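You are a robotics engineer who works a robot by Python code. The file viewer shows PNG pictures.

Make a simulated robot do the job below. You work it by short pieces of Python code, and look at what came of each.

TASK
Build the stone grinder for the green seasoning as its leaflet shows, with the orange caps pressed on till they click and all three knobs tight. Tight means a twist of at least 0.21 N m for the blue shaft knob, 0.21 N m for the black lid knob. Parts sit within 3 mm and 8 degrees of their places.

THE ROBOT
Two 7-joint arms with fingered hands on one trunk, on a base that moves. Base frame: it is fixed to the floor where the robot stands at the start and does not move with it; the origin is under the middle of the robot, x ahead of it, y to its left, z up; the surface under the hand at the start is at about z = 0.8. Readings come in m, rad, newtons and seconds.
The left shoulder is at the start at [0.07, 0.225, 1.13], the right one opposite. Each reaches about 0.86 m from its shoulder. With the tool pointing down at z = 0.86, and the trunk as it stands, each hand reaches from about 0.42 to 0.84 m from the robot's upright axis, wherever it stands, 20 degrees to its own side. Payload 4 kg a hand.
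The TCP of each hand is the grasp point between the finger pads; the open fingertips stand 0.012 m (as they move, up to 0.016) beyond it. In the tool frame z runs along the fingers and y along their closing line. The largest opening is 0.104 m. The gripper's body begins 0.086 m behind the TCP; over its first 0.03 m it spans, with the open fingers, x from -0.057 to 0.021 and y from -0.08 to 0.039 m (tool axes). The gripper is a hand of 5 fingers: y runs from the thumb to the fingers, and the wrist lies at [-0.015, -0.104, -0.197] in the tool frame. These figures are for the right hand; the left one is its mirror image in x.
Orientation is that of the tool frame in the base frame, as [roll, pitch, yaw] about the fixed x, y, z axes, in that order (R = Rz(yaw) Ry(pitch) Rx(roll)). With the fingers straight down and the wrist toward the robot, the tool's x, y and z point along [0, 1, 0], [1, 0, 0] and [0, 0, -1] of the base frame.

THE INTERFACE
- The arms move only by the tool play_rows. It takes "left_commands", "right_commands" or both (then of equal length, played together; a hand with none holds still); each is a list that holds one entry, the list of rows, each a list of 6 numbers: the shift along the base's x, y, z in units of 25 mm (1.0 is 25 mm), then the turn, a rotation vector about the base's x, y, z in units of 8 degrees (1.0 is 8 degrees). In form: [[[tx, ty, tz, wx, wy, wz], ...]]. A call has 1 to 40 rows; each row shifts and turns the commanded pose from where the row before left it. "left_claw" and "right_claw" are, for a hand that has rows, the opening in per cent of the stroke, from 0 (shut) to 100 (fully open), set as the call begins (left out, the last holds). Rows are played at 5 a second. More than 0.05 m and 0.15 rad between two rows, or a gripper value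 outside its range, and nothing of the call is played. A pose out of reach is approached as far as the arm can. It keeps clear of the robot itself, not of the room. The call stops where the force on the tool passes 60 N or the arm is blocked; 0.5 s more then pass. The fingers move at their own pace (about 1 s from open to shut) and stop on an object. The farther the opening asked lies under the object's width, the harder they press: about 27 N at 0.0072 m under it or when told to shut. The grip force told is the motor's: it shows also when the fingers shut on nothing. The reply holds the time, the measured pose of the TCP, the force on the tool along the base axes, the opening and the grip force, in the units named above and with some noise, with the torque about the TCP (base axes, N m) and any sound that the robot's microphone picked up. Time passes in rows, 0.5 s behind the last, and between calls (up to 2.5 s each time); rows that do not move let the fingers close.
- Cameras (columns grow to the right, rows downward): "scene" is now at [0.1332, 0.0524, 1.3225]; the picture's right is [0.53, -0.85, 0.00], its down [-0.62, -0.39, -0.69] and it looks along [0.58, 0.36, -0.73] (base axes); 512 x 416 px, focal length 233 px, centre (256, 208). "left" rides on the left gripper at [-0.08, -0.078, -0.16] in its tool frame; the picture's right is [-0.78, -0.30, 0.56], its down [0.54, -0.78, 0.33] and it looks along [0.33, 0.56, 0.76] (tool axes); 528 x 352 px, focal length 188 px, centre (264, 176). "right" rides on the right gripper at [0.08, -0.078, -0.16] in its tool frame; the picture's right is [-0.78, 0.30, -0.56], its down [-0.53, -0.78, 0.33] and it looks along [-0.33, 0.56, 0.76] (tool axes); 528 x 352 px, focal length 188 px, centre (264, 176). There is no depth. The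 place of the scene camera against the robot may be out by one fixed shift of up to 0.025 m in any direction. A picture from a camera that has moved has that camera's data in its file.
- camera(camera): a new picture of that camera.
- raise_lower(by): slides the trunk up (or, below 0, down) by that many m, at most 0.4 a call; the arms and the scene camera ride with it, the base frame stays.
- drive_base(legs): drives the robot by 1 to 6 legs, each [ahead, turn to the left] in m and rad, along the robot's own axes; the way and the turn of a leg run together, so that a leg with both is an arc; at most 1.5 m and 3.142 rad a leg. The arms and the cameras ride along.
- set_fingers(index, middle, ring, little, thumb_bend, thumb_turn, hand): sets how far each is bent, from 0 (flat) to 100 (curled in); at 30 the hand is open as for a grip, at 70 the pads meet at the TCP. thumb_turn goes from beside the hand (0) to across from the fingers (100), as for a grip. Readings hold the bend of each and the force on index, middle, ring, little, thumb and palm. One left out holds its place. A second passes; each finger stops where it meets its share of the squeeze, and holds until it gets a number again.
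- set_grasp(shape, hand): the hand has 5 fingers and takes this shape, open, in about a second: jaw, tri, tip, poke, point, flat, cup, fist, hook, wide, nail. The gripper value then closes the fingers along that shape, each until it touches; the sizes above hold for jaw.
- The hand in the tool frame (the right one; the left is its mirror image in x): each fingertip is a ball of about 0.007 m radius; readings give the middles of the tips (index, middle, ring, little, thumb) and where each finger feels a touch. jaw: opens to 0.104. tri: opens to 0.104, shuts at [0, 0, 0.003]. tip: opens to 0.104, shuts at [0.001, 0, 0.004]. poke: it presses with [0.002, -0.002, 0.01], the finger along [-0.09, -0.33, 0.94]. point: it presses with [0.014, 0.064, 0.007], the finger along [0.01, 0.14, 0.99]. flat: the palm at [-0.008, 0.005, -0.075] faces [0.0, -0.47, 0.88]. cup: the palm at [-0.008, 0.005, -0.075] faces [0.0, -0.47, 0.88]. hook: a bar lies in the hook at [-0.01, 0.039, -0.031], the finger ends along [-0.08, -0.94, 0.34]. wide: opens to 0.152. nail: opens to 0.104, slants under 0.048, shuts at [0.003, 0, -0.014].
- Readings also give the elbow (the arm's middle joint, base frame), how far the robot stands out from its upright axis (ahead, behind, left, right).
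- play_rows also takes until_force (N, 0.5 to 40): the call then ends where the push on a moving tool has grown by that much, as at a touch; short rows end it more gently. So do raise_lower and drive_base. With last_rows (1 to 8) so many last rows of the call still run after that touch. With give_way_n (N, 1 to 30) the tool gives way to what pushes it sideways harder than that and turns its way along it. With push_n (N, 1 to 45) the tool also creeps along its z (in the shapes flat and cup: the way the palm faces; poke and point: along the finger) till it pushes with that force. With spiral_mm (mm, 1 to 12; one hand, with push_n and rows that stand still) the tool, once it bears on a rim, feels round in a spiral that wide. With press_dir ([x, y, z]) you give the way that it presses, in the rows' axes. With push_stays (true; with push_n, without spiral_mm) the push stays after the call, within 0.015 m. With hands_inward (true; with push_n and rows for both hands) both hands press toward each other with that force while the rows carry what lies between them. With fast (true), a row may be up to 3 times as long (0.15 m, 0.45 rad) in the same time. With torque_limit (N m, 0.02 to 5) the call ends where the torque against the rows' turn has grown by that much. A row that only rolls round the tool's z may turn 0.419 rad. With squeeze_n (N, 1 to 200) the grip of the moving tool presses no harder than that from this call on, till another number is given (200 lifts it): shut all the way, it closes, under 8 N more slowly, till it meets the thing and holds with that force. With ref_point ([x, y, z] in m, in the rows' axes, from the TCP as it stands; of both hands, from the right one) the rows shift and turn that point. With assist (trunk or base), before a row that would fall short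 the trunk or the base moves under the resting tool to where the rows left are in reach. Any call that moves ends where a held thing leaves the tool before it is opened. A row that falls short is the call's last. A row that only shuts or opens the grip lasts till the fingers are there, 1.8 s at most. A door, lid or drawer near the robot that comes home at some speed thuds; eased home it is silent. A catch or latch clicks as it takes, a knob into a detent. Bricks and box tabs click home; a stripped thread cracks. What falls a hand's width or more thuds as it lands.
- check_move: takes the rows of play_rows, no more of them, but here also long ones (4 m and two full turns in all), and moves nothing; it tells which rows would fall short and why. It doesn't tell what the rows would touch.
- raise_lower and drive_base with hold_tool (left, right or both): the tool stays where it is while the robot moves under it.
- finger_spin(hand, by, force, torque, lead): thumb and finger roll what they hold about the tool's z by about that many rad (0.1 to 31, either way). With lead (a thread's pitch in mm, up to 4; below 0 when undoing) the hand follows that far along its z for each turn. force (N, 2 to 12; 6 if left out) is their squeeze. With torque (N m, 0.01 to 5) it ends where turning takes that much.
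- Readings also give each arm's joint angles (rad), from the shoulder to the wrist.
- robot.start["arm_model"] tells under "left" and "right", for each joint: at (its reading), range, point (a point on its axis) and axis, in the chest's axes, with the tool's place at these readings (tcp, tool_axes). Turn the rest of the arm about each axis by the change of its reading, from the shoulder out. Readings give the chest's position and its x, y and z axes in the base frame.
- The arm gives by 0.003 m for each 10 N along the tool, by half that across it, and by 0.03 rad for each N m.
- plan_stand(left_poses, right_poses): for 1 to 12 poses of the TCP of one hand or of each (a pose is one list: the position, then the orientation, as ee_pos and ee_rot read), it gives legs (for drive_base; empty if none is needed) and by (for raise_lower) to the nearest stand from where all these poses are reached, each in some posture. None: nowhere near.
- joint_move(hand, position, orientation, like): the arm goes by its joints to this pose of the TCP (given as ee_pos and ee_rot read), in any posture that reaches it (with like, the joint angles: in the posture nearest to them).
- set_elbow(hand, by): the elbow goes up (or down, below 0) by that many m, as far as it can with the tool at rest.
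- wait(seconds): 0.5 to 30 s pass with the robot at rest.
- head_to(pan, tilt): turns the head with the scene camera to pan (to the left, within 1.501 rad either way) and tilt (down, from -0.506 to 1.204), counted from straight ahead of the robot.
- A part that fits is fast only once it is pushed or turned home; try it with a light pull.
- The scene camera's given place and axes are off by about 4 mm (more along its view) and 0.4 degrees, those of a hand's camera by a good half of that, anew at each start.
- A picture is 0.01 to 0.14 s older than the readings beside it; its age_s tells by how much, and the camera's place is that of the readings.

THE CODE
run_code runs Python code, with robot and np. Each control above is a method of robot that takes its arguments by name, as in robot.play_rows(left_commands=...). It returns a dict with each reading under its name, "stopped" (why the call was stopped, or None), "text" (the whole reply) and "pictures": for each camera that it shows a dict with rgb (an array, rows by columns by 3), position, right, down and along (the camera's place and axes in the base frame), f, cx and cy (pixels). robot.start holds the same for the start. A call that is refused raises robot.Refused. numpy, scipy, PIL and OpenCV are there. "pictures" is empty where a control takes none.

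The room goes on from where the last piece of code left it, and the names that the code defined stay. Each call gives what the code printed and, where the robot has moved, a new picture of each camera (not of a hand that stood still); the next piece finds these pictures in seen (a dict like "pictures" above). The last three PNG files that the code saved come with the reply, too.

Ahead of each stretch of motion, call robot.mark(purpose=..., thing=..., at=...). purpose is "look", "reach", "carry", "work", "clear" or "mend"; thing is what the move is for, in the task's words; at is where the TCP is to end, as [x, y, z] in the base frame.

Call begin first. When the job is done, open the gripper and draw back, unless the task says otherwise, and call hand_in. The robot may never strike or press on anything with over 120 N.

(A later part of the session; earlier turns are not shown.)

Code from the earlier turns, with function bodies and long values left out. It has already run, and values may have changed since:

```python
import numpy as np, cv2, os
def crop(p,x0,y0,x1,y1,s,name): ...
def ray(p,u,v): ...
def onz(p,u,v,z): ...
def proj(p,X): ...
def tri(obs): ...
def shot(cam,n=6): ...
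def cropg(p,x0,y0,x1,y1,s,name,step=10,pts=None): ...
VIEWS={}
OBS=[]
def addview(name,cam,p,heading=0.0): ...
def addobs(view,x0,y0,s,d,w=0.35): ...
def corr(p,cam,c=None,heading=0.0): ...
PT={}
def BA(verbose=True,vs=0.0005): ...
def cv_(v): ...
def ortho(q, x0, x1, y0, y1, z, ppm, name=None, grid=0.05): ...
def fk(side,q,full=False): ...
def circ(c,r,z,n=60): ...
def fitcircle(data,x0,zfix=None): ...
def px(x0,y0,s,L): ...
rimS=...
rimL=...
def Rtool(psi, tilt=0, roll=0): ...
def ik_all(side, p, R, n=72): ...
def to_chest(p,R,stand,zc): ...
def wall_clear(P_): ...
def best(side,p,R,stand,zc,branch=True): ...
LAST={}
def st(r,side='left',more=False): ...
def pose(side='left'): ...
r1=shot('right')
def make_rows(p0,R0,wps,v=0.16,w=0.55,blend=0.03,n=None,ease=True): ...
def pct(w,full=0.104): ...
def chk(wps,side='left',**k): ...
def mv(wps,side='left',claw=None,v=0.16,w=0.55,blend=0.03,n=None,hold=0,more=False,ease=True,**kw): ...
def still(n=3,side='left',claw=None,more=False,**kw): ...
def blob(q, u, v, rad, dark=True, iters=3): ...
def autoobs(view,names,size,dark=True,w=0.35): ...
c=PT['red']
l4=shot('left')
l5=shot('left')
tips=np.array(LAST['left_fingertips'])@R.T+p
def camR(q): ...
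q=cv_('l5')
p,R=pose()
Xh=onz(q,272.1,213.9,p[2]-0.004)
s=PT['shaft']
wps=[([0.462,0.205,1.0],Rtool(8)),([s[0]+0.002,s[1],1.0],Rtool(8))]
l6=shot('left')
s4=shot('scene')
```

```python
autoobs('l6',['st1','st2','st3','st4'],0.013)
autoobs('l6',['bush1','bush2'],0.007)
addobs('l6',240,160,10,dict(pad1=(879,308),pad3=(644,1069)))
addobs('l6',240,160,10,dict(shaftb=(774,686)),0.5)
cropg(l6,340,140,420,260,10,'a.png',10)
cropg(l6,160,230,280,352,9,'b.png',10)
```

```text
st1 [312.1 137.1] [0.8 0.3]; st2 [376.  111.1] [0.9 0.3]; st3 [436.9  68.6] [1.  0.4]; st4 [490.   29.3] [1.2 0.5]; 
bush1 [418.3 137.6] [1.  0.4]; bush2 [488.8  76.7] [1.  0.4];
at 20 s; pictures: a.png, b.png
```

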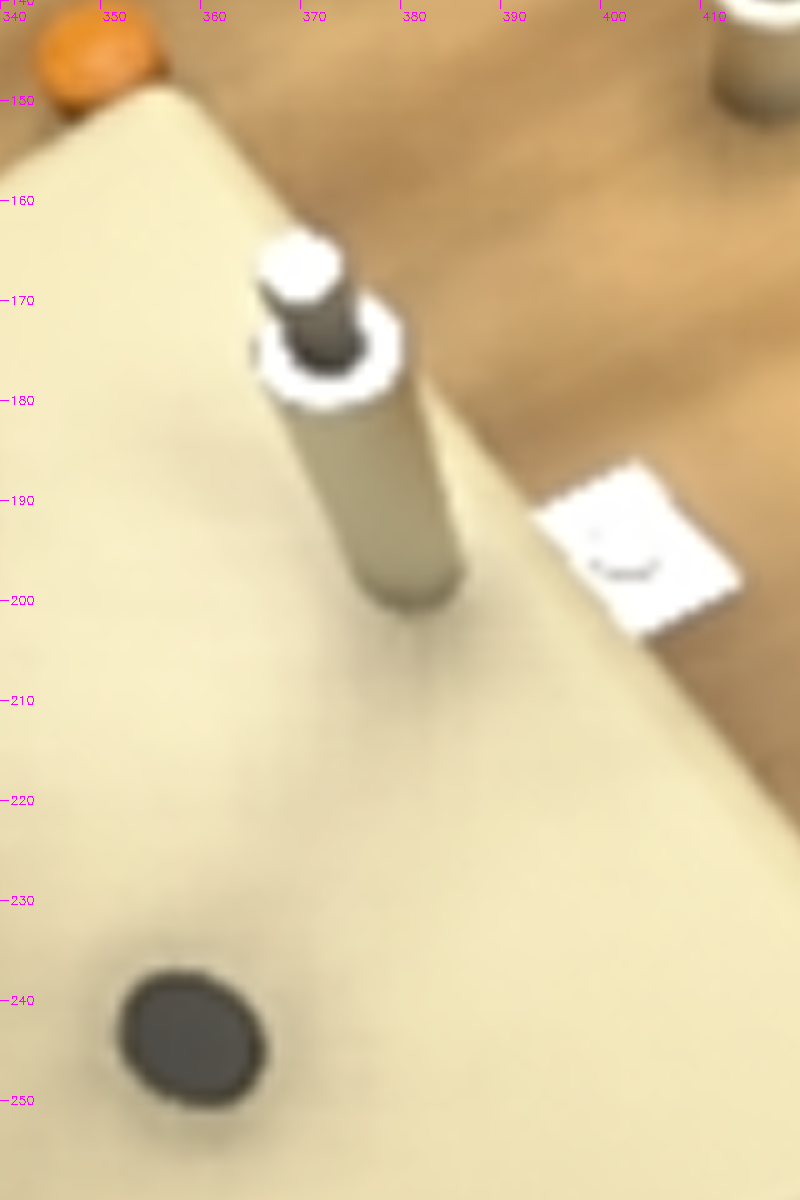

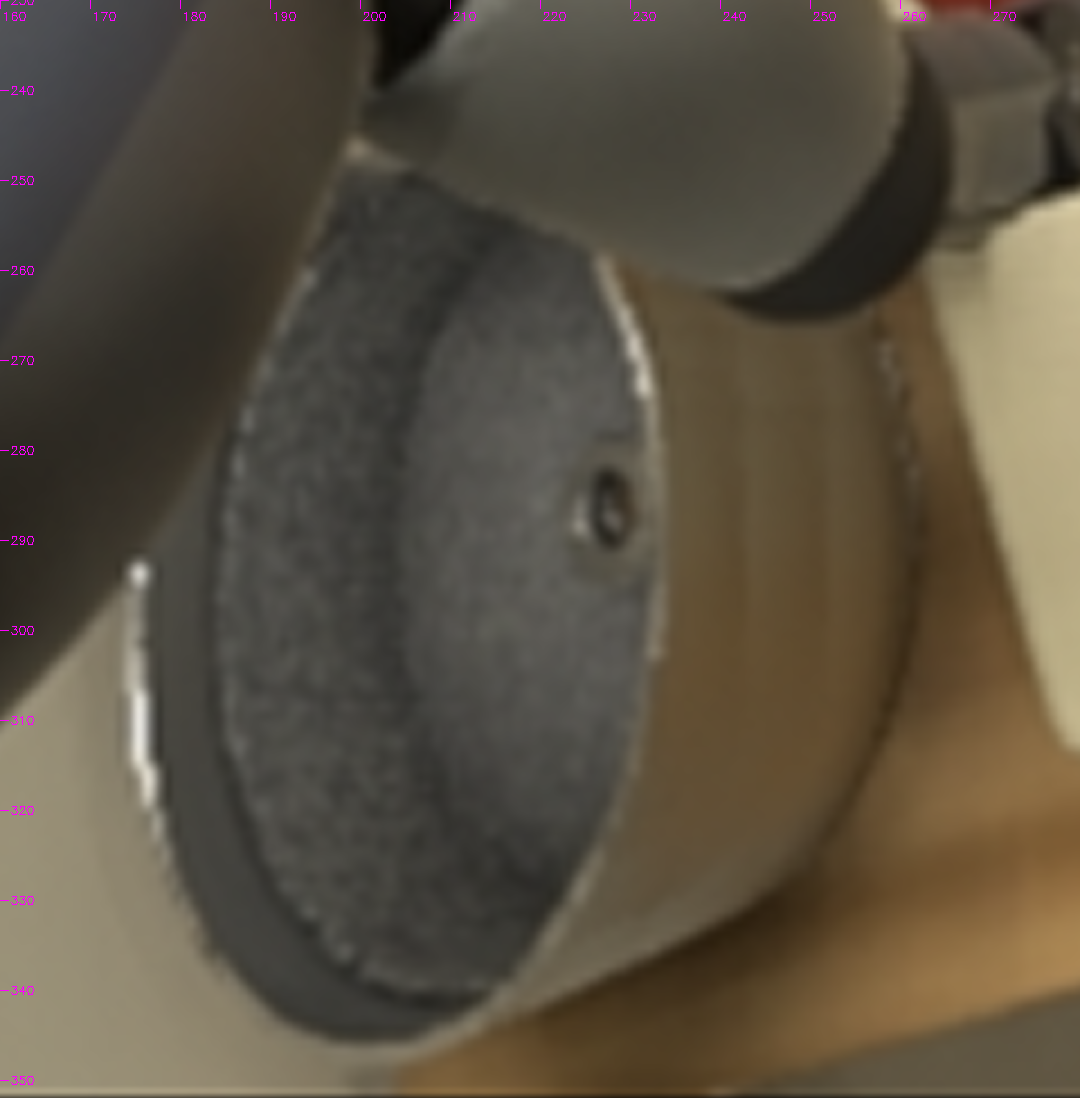

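```python
addobs('l6',340,140,10,dict(pad4=(190,1036),postR=(301,266)))
addobs('l6',340,140,10,dict(postRb=(411,568)),0.6)
# the posts' tips were picked on highlights in the scene views: weaken them
OBS[:]=[(o[:4]+(0.9,)) if (o[1] in('postR','postL','shaft') and o[0][0]=='s') else o for o in OBS]
BA()
for k in('shaft','shaftb','postR','postL','postRb','postLb','pad1','pad3','pad4'): print(k,PT[k])
print('mid posts',(PT['postR']+PT['postL'])/2,'mid pads',(PT['pad1']+PT['pad3'])/2)
for v in VIEWS: print(v,VIEWS[v]['d'])
q=cv_('l6'); p,R=pose()
Xh=onz(q,272.4,213.9,p[2]-0.004); print('hole',Xh,R.T@(Xh-p))
print('shaft shoulder at z',[ (z,onz(q,295.0,220.7,z)) for z in (0.94,0.945)])
rimL6=px(160,230,9,[(603,265),(645,390),(661,520),(655,650),(620,800),(560,920),(490,1005),(400,1050),(300,1030),(215,950),(150,800),(137,700),(139,572)])
rimS2=px(140,115,8,[(132,520),(170,445),(212,410),(290,378),(360,367),(440,385),(505,450),(500,520),(450,572),(380,607),(290,624),(200,612),(145,570)])
print('drum rim',fitcircle([(cv_('s0'),rimS),(cv_('l0'),rimL),(q,rimL6),(cv_('s2'),rimS2)],[0.41,0.63,0.08,0.9]))
print('drum hole',tri([(cv_('l0'),225+520/7,130+928/7),(q,160+608/9,230+510/9),(cv_('s2'),140+362/8,115+598/8)]))
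```

```text
scene [ 0.0014  0.0006 -0.0037  0.0012 -0.0007  0.0057  0.0005 -0.0127  0.0018]
left [-0.0027  0.0003  0.0022 -0.0038 -0.0028  0.0012]
right [ 0.001   0.0021  0.0018 -0.0007  0.0025 -0.0006]
l0 0.21 [('crear', array([0.2, 0.7])), ('lfBR', array([-0.7, -0.6]))]
l2 0.19 [('lfBR', array([-0.3, -0.6]))]
l3 0.44 [('postR', array([ 0.8, -1.6]))]
l4 0.09 []
l6 0.1 []
r0 0.19 [('lfBR', array([-0.2,  0.9]))]
r1 0.13 []
s0 0.31 [('postR', array([ 0.1, -0.8])), ('postL', array([-0.6, -1.4])), ('crear', array([ 0.3, -0.6])), ('rear', array([-0.6, -0.1])), ('lfBR', array([-0.4,  1. ]))]
s2 0.47 [('postL', array([-0.4, -1.7]))]
s3 0.45 [('postR', array([ 0.1, -1.2])), ('postL', array([-0.4, -1.7]))]
shaft [0.4561 0.3897 0.956 ]
shaftb [0.455  0.39   0.8598]
postR [0.4708 0.289  0.9716]
postL [0.4412 0.4905 0.9714]
postRb [0.4695 0.2892 0.8598]
postLb [0.4406 0.4917 0.8598]
pad1 [0.5049 0.3529 0.8647]
pad3 [0.4063 0.4267 0.8647]
pad4 [0.4186 0.3402 0.8647]
mid posts [0.456  0.3898 0.9715] mid pads [0.4556 0.3898 0.8647]
s0 [-0.0001  0.0002 -0.     -0.0004 -0.0003  0.    ]
l0 [ 0.0002  0.0002  0.0004 -0.001  -0.0005  0.    ]
r0 [-0.0003  0.0001 -0.0002 -0.0002 -0.0008  0.0002]
s1 [ 0.  0. -0.  0.  0.  0.]
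s2 [ 0.0001 -0.0001 -0.      0.0004  0.0002 -0.    ]
l1 [-0. -0. -0.  0. -0.  0.]
r1 [ 0.0004  0.      0.0003  0.0001  0.0012 -0.0003]
l2 [ 0.0003  0.0006 -0.0006 -0.0001  0.0006  0.0005]
s3 [ 0.     -0.0001 -0.      0.0001  0.      0.0002]
l3 [ 0.     -0.0006  0.0006  0.0001  0.0004  0.0001]
l4 [-0.0001 -0.0003 -0.0002  0.0005 -0.0002  0.0001]
l5 [-0. -0. -0.  0. -0.  0.]
l6 [-0.0007  0.0001 -0.0001  0.0001 -0.0006 -0.0006]
s4 [-0.  0.  0.  0. -0. -0.]
hole [0.4538 0.3888 0.9977] [-0.0004 -0.0036  0.004 ]
shaft shoulder at z [(0.94, array([0.4559, 0.3906, 0.94  ])), (0.945, array([0.4545, 0.3885, 0.945 ]))]
drum rim (array([0.4059, 0.6305, 0.0805, 0.8897]), array([ 1.8, -2.3,  1.2,  0.5, -0. ,  0.3,  0.9,  0.1,  0.5,  0. , -1.4,  0.4,  1.5, -0.3, -0.7, -1.8, -0.6, -0.5,  0.5,  1.9,  1.2,  0.8,  0. ,  0.4, -3.7,
       -0.5,  0.9,  0.4,  0.3,  0.3,  0.2, -0.5, -0.1, -0.3, -1.2, -1.1,  0.2, -0.2, -0.4, -0.2, -0.9, -0.1, -0. ,  1.9,  0.1,  0.5,  2.5,  0.6, -1.2, -1.7,
       -0.2,  0.1]))
drum hole (array([0.4054, 0.6272, 0.8237]), [array([-0.1, -0.2]), array([0.1, 0.2]), array([-0., -0.])])
at 20 s; pictures: none, as the robot has not moved
```

```python
SH=np.array([0.4558,0.3898])
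d=SH-Xh[:2]; tgt=p[:2]+d
r=mv([([*tgt,0.972],None)],v=0.08)
r=mv([([*tgt,0.893],None)],v=0.025,ease=False,until_force=2.5,more=True)
l7=shot('left'); addview('l7','left',l7); s5=shot('scene')
cropg(l7,220,150,340,270,9,'a.png',10)
cropg(s5,190,150,300,240,10,'b.png',10)
```

```text
t 21.5 stop None pos [0.459, 0.3903, 0.9711] rot [3.141, -0.003, 1.719] F [0.2, 0.0, -0.1] T [-0.02, -0.01, -0.01] w 0.0309 gf 7.7 ff [3.8, 3.8, 0.0, 0.0, 6.2, 0.0]
    left_touch : [[-0.0065, 0.0175, 0.0048], [0.0081, 0.0179, 0.0049], None, None, [0.0011, -0.0205, 0.0064]]
    left joints allow a turn about the tool's z of : [3.665, -1.047]
   err mm [-0.3 -0.4 -0.9] deg [-0.01  0.06  0.11]
t 22.7 stop stopped in row 4 (left hand): the held thing left the tool; the commanded pose is now the measured one pos [0.4582, 0.3904, 0.9603] rot [3.141, -0.003, 1.717] F [-0.8, 0.1, 0.3] T [-0.01, 0.0, -0.01] w 0.0133 gf 0.0 ff [0.1, 0.0, 0.0, 0.0, 0.0, 0.1]
    left joints allow a turn about the tool's z of : [3.665, -1.047]
    stopped in row 4 (left hand) : the held thing left the tool; the commanded pose is now the measured one
   q [-0.096, 1.227, -0.079, 2.131, 0.74, -1.124, 0.792] elbow [0.0788, 0.5318, 1.1581] chest [0.0011, -0.0005, 1.27] 
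   bend [65.0, 65.0, 95.0, 96.0, 65.0, 100.0] tips [[-0.0085, 0.0135, 0.0038], [0.009, 0.0143, 0.0044], [0.0248, -0.008, -0.0553], [0.0361, -0.0077, -0.0617], [0.0, -0.0149, 0.003]]
   err mm [-1.1 -0.3 67.3] deg [-0.    0.   -0.11]
at 23 s; pictures: scene, left, a.png, b.png
```

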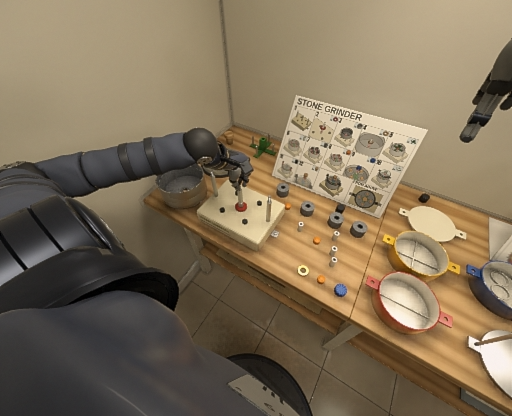

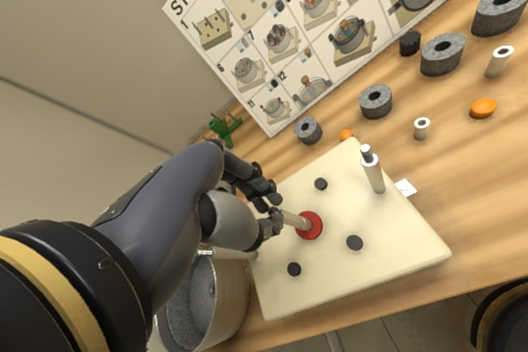

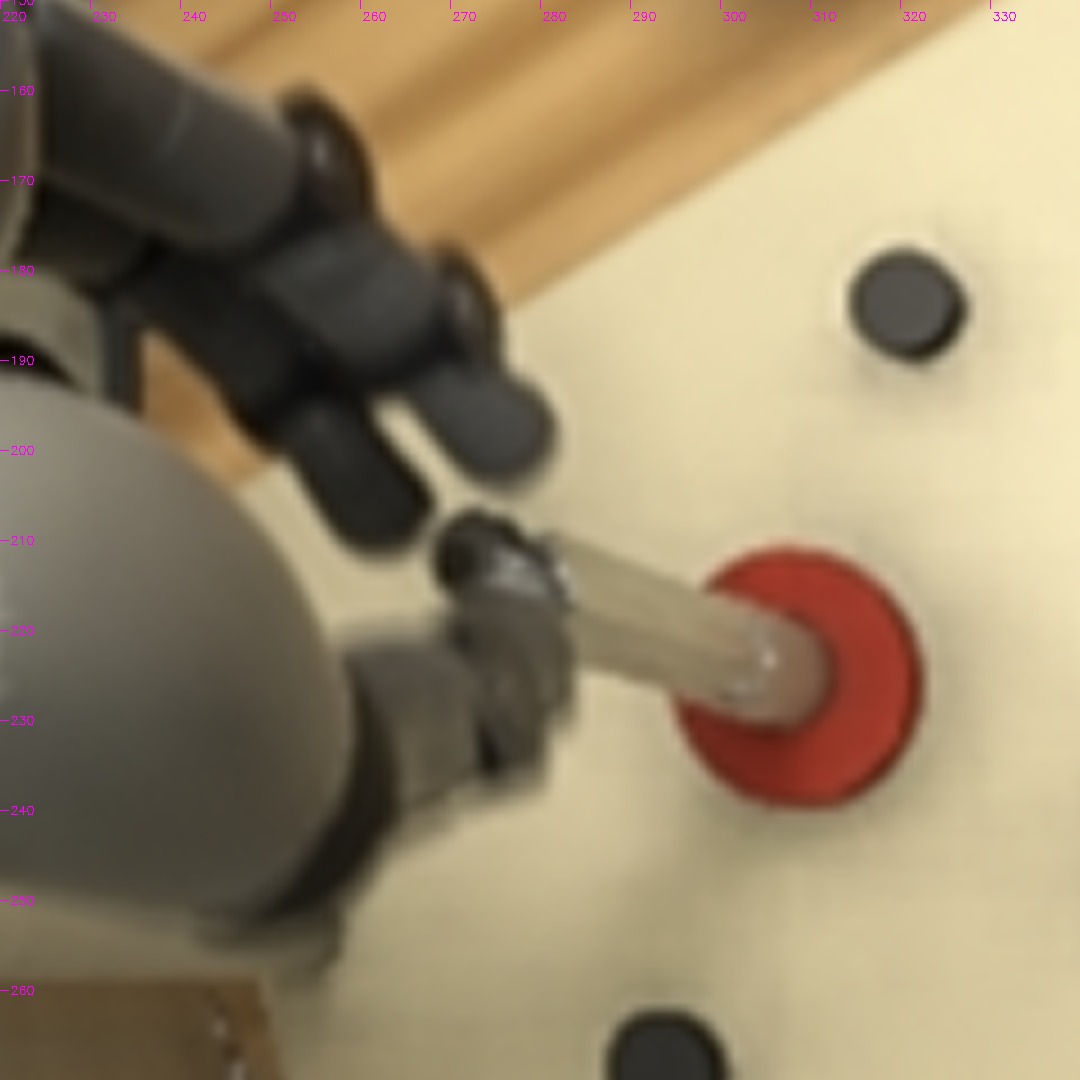

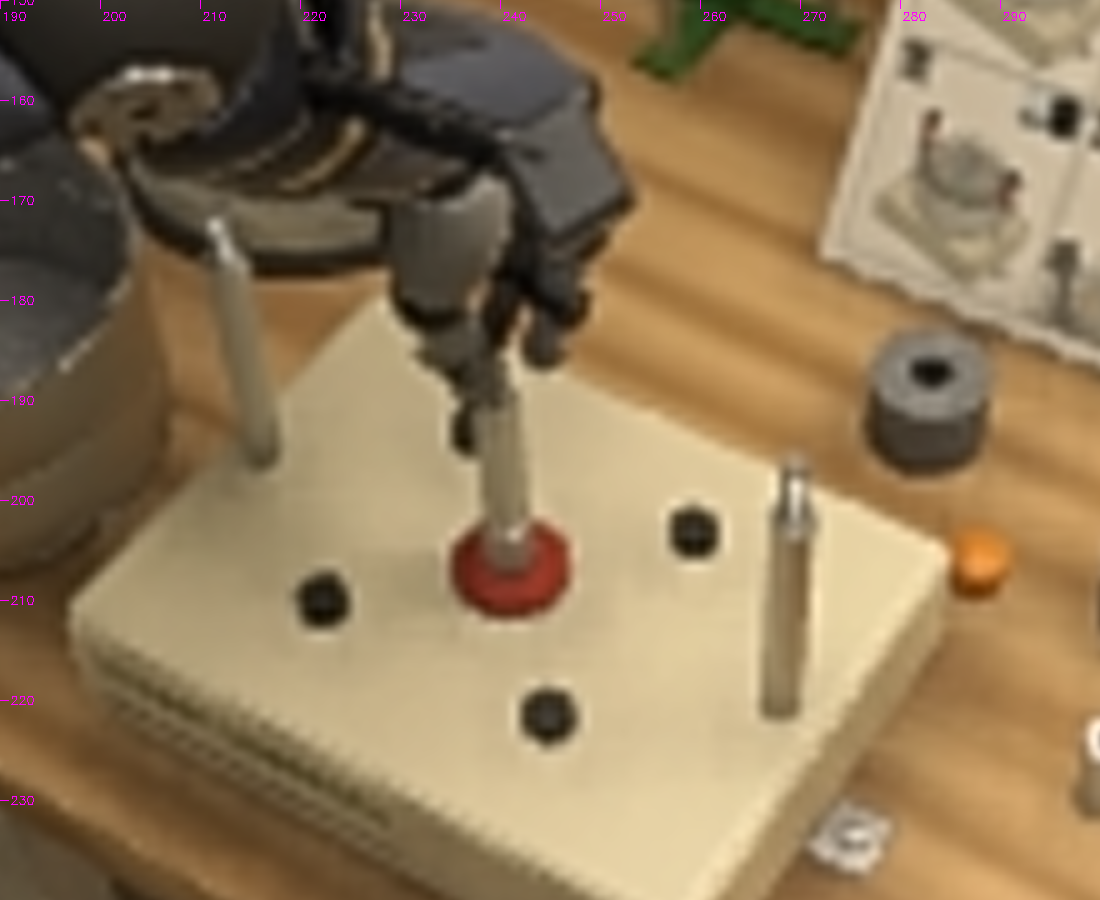

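```python
autoobs('l7',['st1','st2','st3'],0.013); autoobs('l7',['bush1','bush2'],0.007)
addobs('l7',220,150,9,dict(pad1=(904,303)))
BA(False)
q=cv_('l7')
cropg(l7,260,190,340,260,12,'a.png',10,pts=proj(q,np.vstack([circ(SH,0.020,0.865),circ(SH,0.020,0.860),circ(SH,0.008,0.865,20),circ(SH,0.008,0.881,20),circ(SH,0.004,0.956,20)])))
rimL7=None
cropg(l7,140,230,270,352,9,'b.png',10,pts=proj(q,np.vstack([circ([0.4057,0.6295],0.0805,0.8897),circ([0.4057,0.6295],0.0815,0.804),circ([0.4057,0.6295],0.076,0.872)])))
```

```text
st1 [305.1 126.7] [ 0.4 -1. ]; st2 [374.4  95.9] [ 0.3 -1.3]; st3 [442.5  46.3] [ 0.4 -1.4]; 
bush1 [421.9 122.8] [ 0.4 -1.4]; bush2 [503.1  51.4] [ 0.5 -1.7];
at 23 s; pictures: a.png, b.png
```

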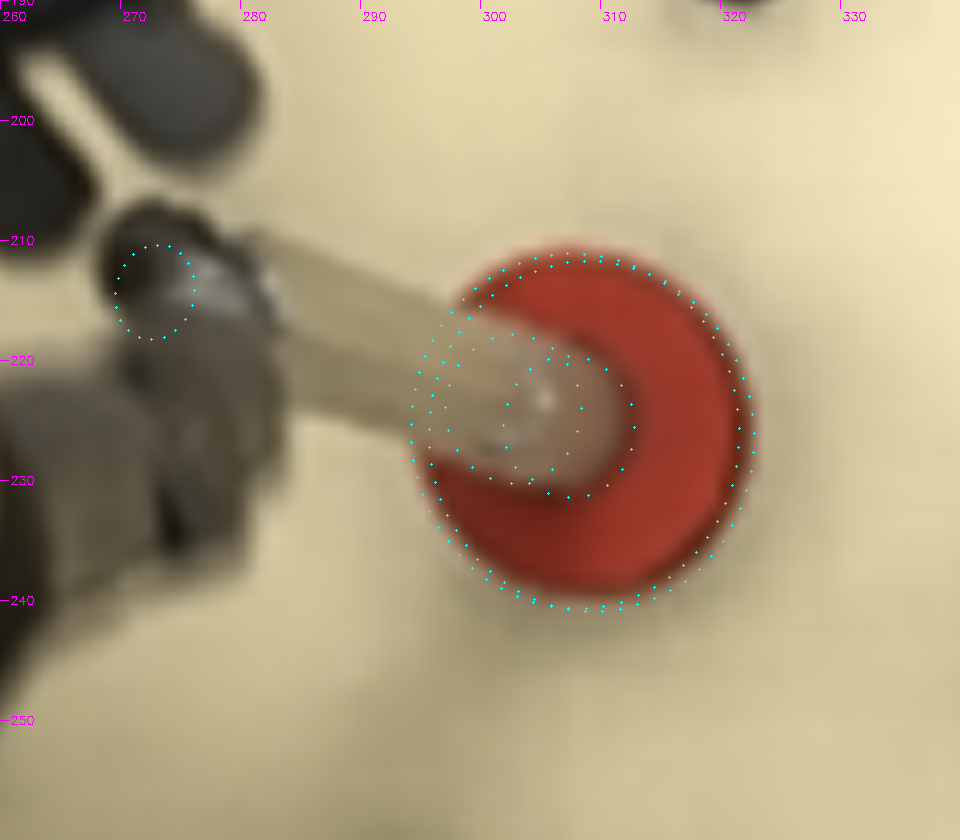

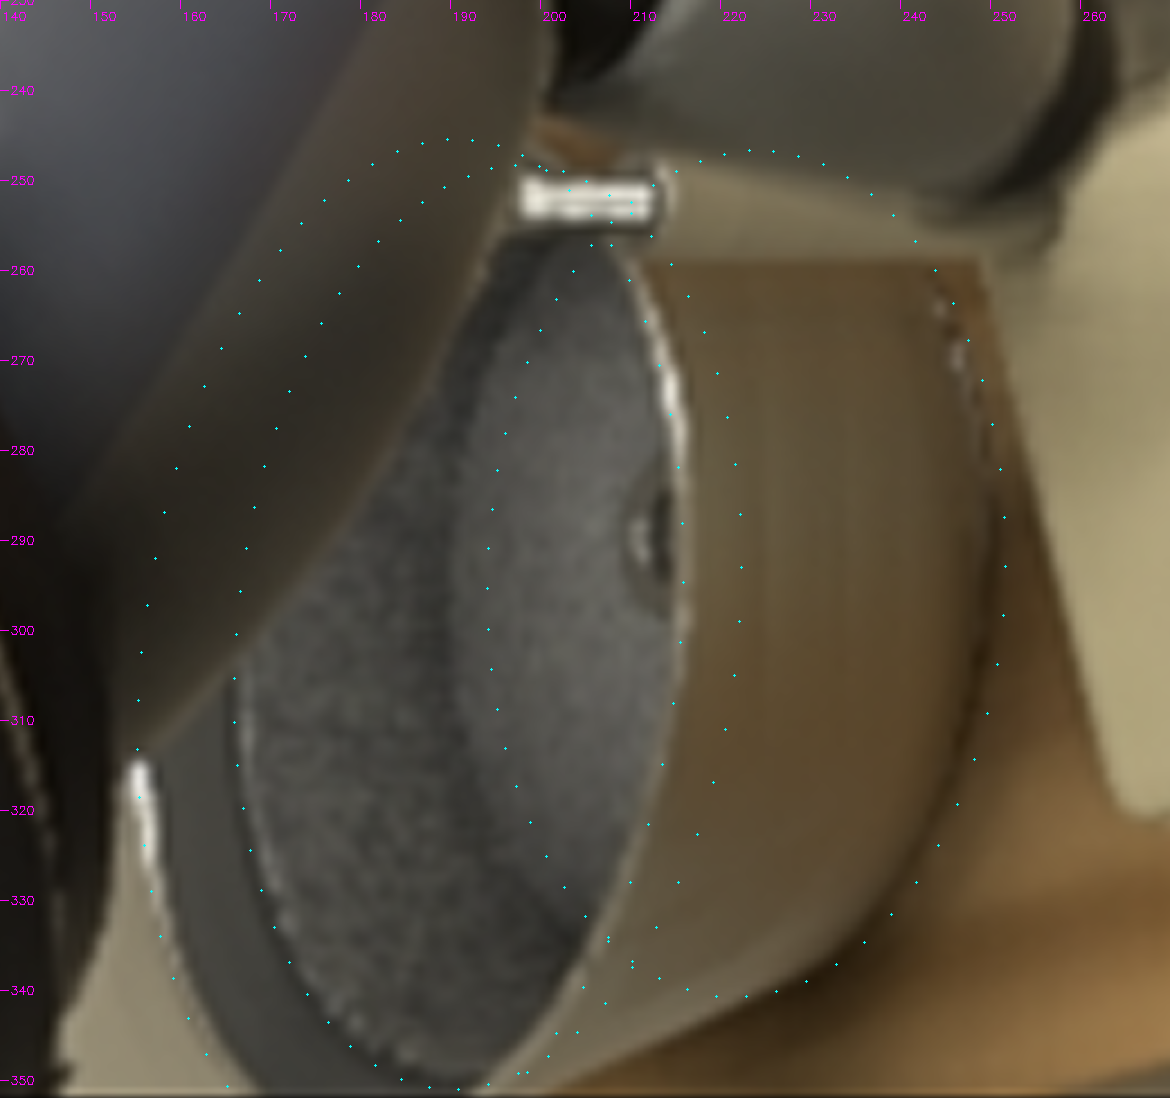

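```python
p,R=pose(); print(R.T@(l7['position']-p),R.T@l7['right'],R.T@l7['down'],R.T@l7['along'])
BA()
print(VIEWS['l7']['d'])
q=cv_('l7'); print([ (z,onz(q,273,212,z)) for z in (0.953,0.956,0.959)], onz(q,308.0,224.8,0.865))
tips=np.array(LAST['left_fingertips'])@R.T+p
print(proj(q,tips),proj(corr(l7,'left'),tips))
print(robot.camera(camera='left')['pictures']['left']['position'],l7['position'],LAST['left_ee_pos'])
```

```text
[-0.0834 -0.0769 -0.1604] [-0.7758 -0.2961  0.5574] [ 0.535  -0.7769  0.3318] [0.3348 0.5556 0.761 ]
scene [ 0.0013  0.0006 -0.0036  0.0016 -0.0001  0.0064  0.0007 -0.0124  0.0016]
left [-0.003   0.0003  0.0026 -0.003  -0.0029  0.002 ]
right [ 0.001   0.0019  0.002  -0.001   0.0029  0.0001]
l0 0.22 [('crear', array([0.2, 0.7])), ('lfBR', array([-0.7, -0.6]))]
l2 0.19 [('lfBR', array([-0.3, -0.6]))]
l3 0.43 [('postR', array([ 0.8, -1.6]))]
l4 0.09 []
l6 0.1 []
l7 0.09 []
r0 0.19 [('lfBR', array([-0.2,  0.9]))]
r1 0.13 []
s0 0.31 [('postR', array([ 0.1, -0.8])), ('postL', array([-0.6, -1.4])), ('crear', array([ 0.3, -0.6])), ('rear', array([-0.6, -0.1])), ('lfBR', array([-0.4,  1. ]))]
s2 0.47 [('postL', array([-0.4, -1.7]))]
s3 0.45 [('postR', array([ 0.1, -1.2])), ('postL', array([-0.4, -1.7]))]
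[-0.0002  0.001   0.0001 -0.0009 -0.0003  0.0005]
[(0.953, array([0.4592, 0.3907, 0.953 ])), (0.956, array([0.4581, 0.3891, 0.956 ])), (0.959, array([0.4569, 0.3875, 0.959 ]))] [0.4565 0.3886 0.865 ]
[[273.931  197.1001]
 [261.2766 204.6013]
 [212.1416 222.178 ]
 [196.4466 227.0592]
 [276.071  225.5195]] [[273.7178 198.1979]
 [261.0709 205.6601]
 [211.9019 223.5182]
 [196.2082 228.399 ]
 [275.8337 226.6771]]
[0.3942 0.2962 1.1204] [0.3942 0.2962 1.1204] [0.4582, 0.3904, 0.9603]
at 23 s; pictures: none, as the robot has not moved
```

```python
DR=np.array([0.4057,0.6297])
robot.mark(purpose="reach",thing="drum",at=[0.409,0.621,0.855])
p,R=pose(); Rd=Rtool(20)
td=DR-(Rd@np.array([0.009,0,0]))[:2]
wps=[(p+[0,0,0.05],None),([0.43,0.53,1.01],Rtool(16)),([*td,0.96],Rd)]
chk(wps,v=0.2)
r=mv(wps,claw=85,v=0.2,more=True)
r=st(robot.set_grasp(shape='wide',hand='left'),more=True)
l8=shot('left'); addview('l8','left',l8); s6=shot('scene')
cropg(l8,0,0,528,352,2.5,'a.png',50,pts=proj(cv_('l8'),np.vstack([np.array(list(PT.values())),circ(DR,0.0805,0.8897)])))
cropg(s6,110,90,260,230,8,'b.png',10)
```

```text
10 rows; every row is in reach
t 25.5 stop None pos [0.411, 0.6212, 0.9611] rot [3.138, -0.002, 1.919] F [0.0, 0.6, -0.7] T [-0.02, -0.02, -0.04] w 0.0898 gf 0.1 ff [0.0, 0.0, 0.1, 0.0, 0.1, 0.0]
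    left joints allow a turn about the tool's z of : [2.793, -2.967]
   q [-0.522, 1.054, 0.658, 1.684, 1.033, -1.044, 0.166] elbow [0.0044, 0.5189, 1.1328] chest [0.001, -0.0005, 1.2709] 
   bend [36.0, 36.0, 95.0, 96.0, 35.0, 98.0] tips [[-0.0083, 0.051, 0.004], [0.0093, 0.051, 0.0037], [0.0248, -0.008, -0.0553], [0.0361, -0.0077, -0.0617], [-0.0004, -0.0533, 0.0027]]
   err mm [ 2.2 -0.   1.1] deg [ 0.18 -0.15 -0.05]
t 26.4 stop None pos [0.4111, 0.6211, 0.9608] rot [3.14, -0.002, 1.919] F [0.4, 0.0, -0.2] T [0.04, 0.03, 0.0] w 0.1506 gf 0.1 ff [0.1, 0.0, 0.1, 0.1, 0.1, 0.0]
   q [-0.522, 1.054, 0.658, 1.684, 1.033, -1.045, 0.168] elbow [0.0044, 0.5189, 1.1328] chest [0.0012, -0.0003, 1.2708] 
   bend [14.0, 17.0, 16.0, 15.0, 0.0, 100.0] tips [[-0.0057, 0.0819, -0.014], [0.0112, 0.0818, -0.0112], [0.0285, 0.0795, -0.0142], [0.0454, 0.0689, -0.03], [-0.0005, -0.0823, -0.014]]
at 26 s; pictures: scene, left, a.png, b.png
```

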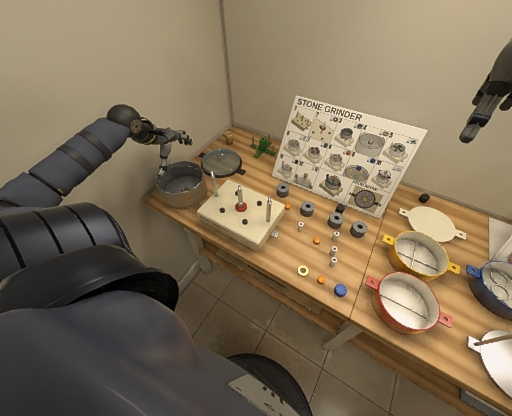

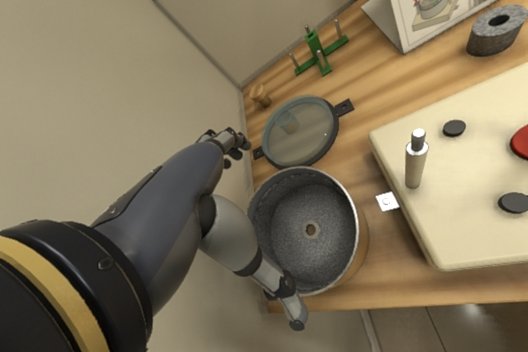

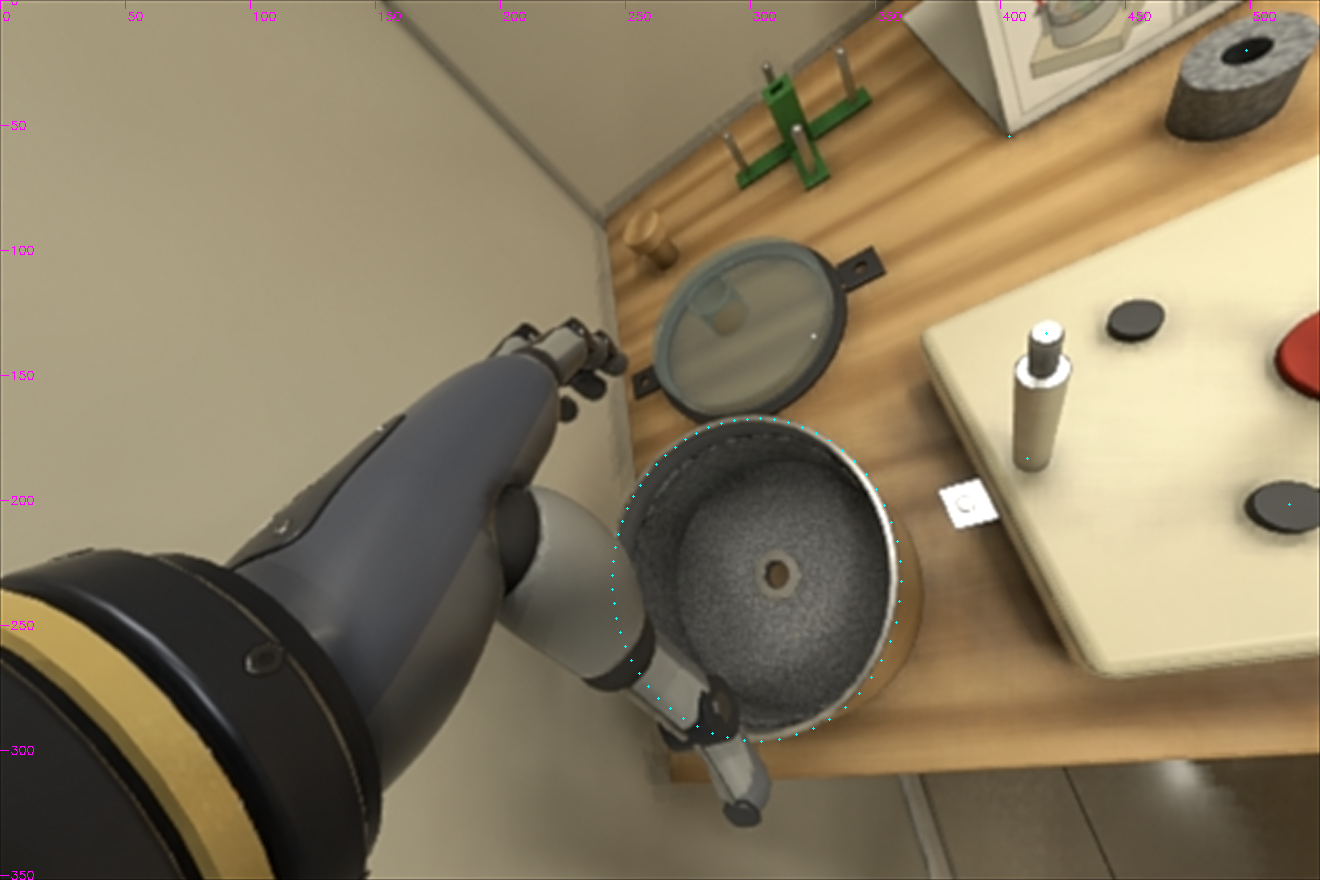

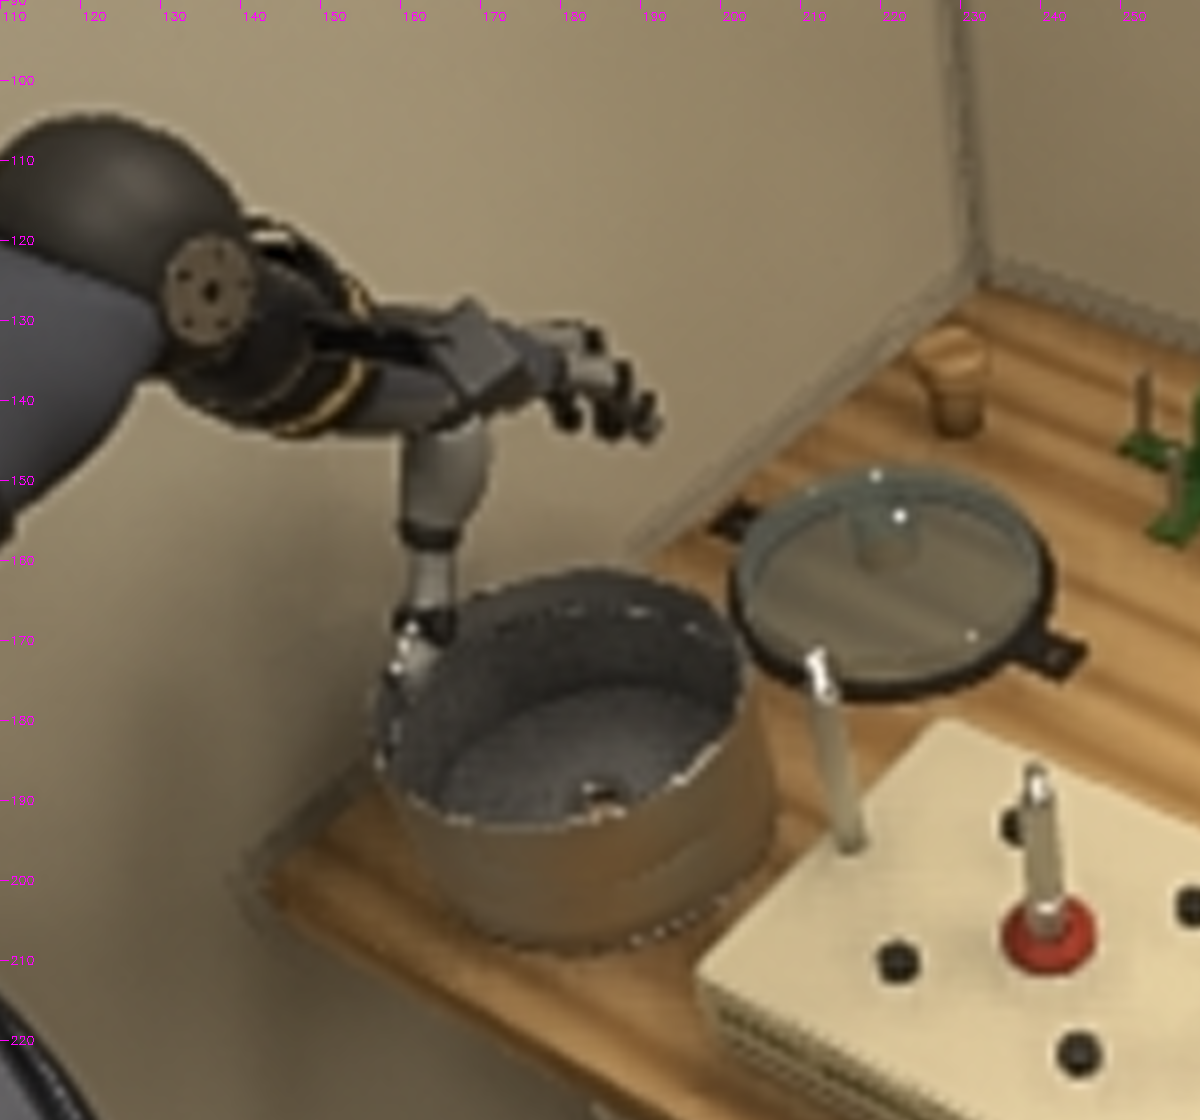

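```python
from scipy.ndimage import label,center_of_mass
for v in VIEWS:
    im=VIEWS[v]['p']['rgb']; h=cv2.cvtColor(im,cv2.COLOR_RGB2HSV)
    m=(h[...,0]>=9)&(h[...,0]<=19)&(h[...,1]>185)&(h[...,2]>150)
    L,n=label(m); out=[]
    for i in range(1,n+1):
        a=(L==i).sum()
        if a>=3:
            y,x=center_of_mass(L==i); out.append((int(a),int(x),int(y),tuple(np.round(onz(cv_(v),x+.5,y+.5,0.812)[:2],2).tolist())))
    print(v,out)
cropg(r1,200,120,400,340,5.5,'a.png',20)
cropg(l8,235,0,385,180,7,'b.png',10)
cropg(l8,240,155,380,305,8,'c.png',10)
```

```text
s0 [(11, 264, 196, (0.6, 0.3)), (5, 375, 221, (0.68, -0.03)), (16, 301, 228, (0.54, 0.14)), (8, 435, 251, (0.65, -0.18)), (32, 312, 271, (0.44, 0.07))]
l0 [(50, 484, 31, (0.71, -0.07)), (76, 519, 36, (0.64, -0.09)), (4, 480, 46, (0.68, -0.04)), (34, 451, 127, (0.53, 0.14)), (4, 444, 129, (0.54, 0.15)), (10, 371, 147, (0.6, 0.29))]
r0 [(11, 173, 73, (0.95, 0.27)), (105, 56, 150, (0.59, 0.3)), (3, 61, 155, (0.59, 0.29)), (96, 117, 214, (0.54, 0.14)), (142, 118, 282, (0.43, 0.07)), (5, 342, 309, (0.55, -0.59))]
s1 [(9, 425, 111, (0.93, -1.54)), (6, 52, 186, (1.08, 0.32)), (9, 340, 198, (0.56, -0.58)), (42, 106, 289, (0.54, 0.14)), (6, 112, 289, (0.54, 0.13)), (52, 34, 295, (0.6, 0.3)), (57, 146, 315, (0.44, 0.07))]
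s2 [(10, 287, 204, (0.6, 0.3)), (14, 315, 238, (0.54, 0.14)), (3, 395, 252, (0.65, -0.07)), (13, 320, 277, (0.44, 0.07)), (4, 433, 276, (0.65, -0.18)), (4, 321, 282, (0.43, 0.06))]
l1 [(61, 485, 31, (0.71, -0.07)), (131, 518, 38, (0.64, -0.08)), (45, 450, 128, (0.54, 0.14)), (11, 371, 147, (0.6, 0.29))]
r1 [(61, 72, 175, (0.59, 0.3)), (49, 118, 223, (0.54, 0.14)), (72, 120, 277, (0.43, 0.07)), (7, 309, 303, (0.54, -0.58))]
l2 [(35, 391, 3, (0.68, -0.04)), (18, 197, 5, (1.51, 0.38)), (48, 504, 15, (0.55, -0.09)), (80, 309, 137, (0.54, 0.14)), (14, 316, 138, (0.53, 0.13)), (279, 407, 175, (0.43, 0.07))]
s3 [(9, 287, 204, (0.6, 0.3)), (9, 317, 238, (0.54, 0.14)), (3, 395, 252, (0.65, -0.07)), (16, 319, 277, (0.43, 0.07)), (3, 434, 276, (0.65, -0.18)), (3, 322, 282, (0.43, 0.06))]
l3 [(130, 291, 111, (0.54, 0.14)), (542, 413, 146, (0.43, 0.06)), (20, 205, 136, (0.6, 0.3))]
l4 [(132, 287, 107, (0.54, 0.14)), (590, 415, 141, (0.43, 0.06)), (37, 200, 135, (0.6, 0.3))]
l5 [(119, 300, 122, (0.54, 0.14)), (427, 412, 160, (0.43, 0.07))]
l6 [(174, 472, 124, (0.54, 0.14)), (51, 347, 144, (0.6, 0.29))]
s4 [(11, 287, 204, (0.6, 0.3)), (14, 315, 238, (0.54, 0.14)), (14, 395, 254, (0.64, -0.07)), (16, 319, 277, (0.43, 0.07)), (3, 434, 276, (0.65, -0.18)), (3, 322, 282, (0.43, 0.06))]
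l7 [(219, 483, 105, (0.54, 0.14)), (56, 343, 133, (0.6, 0.29))]
l8 []
at 26 s; pictures: a.png, b.png, c.png
```

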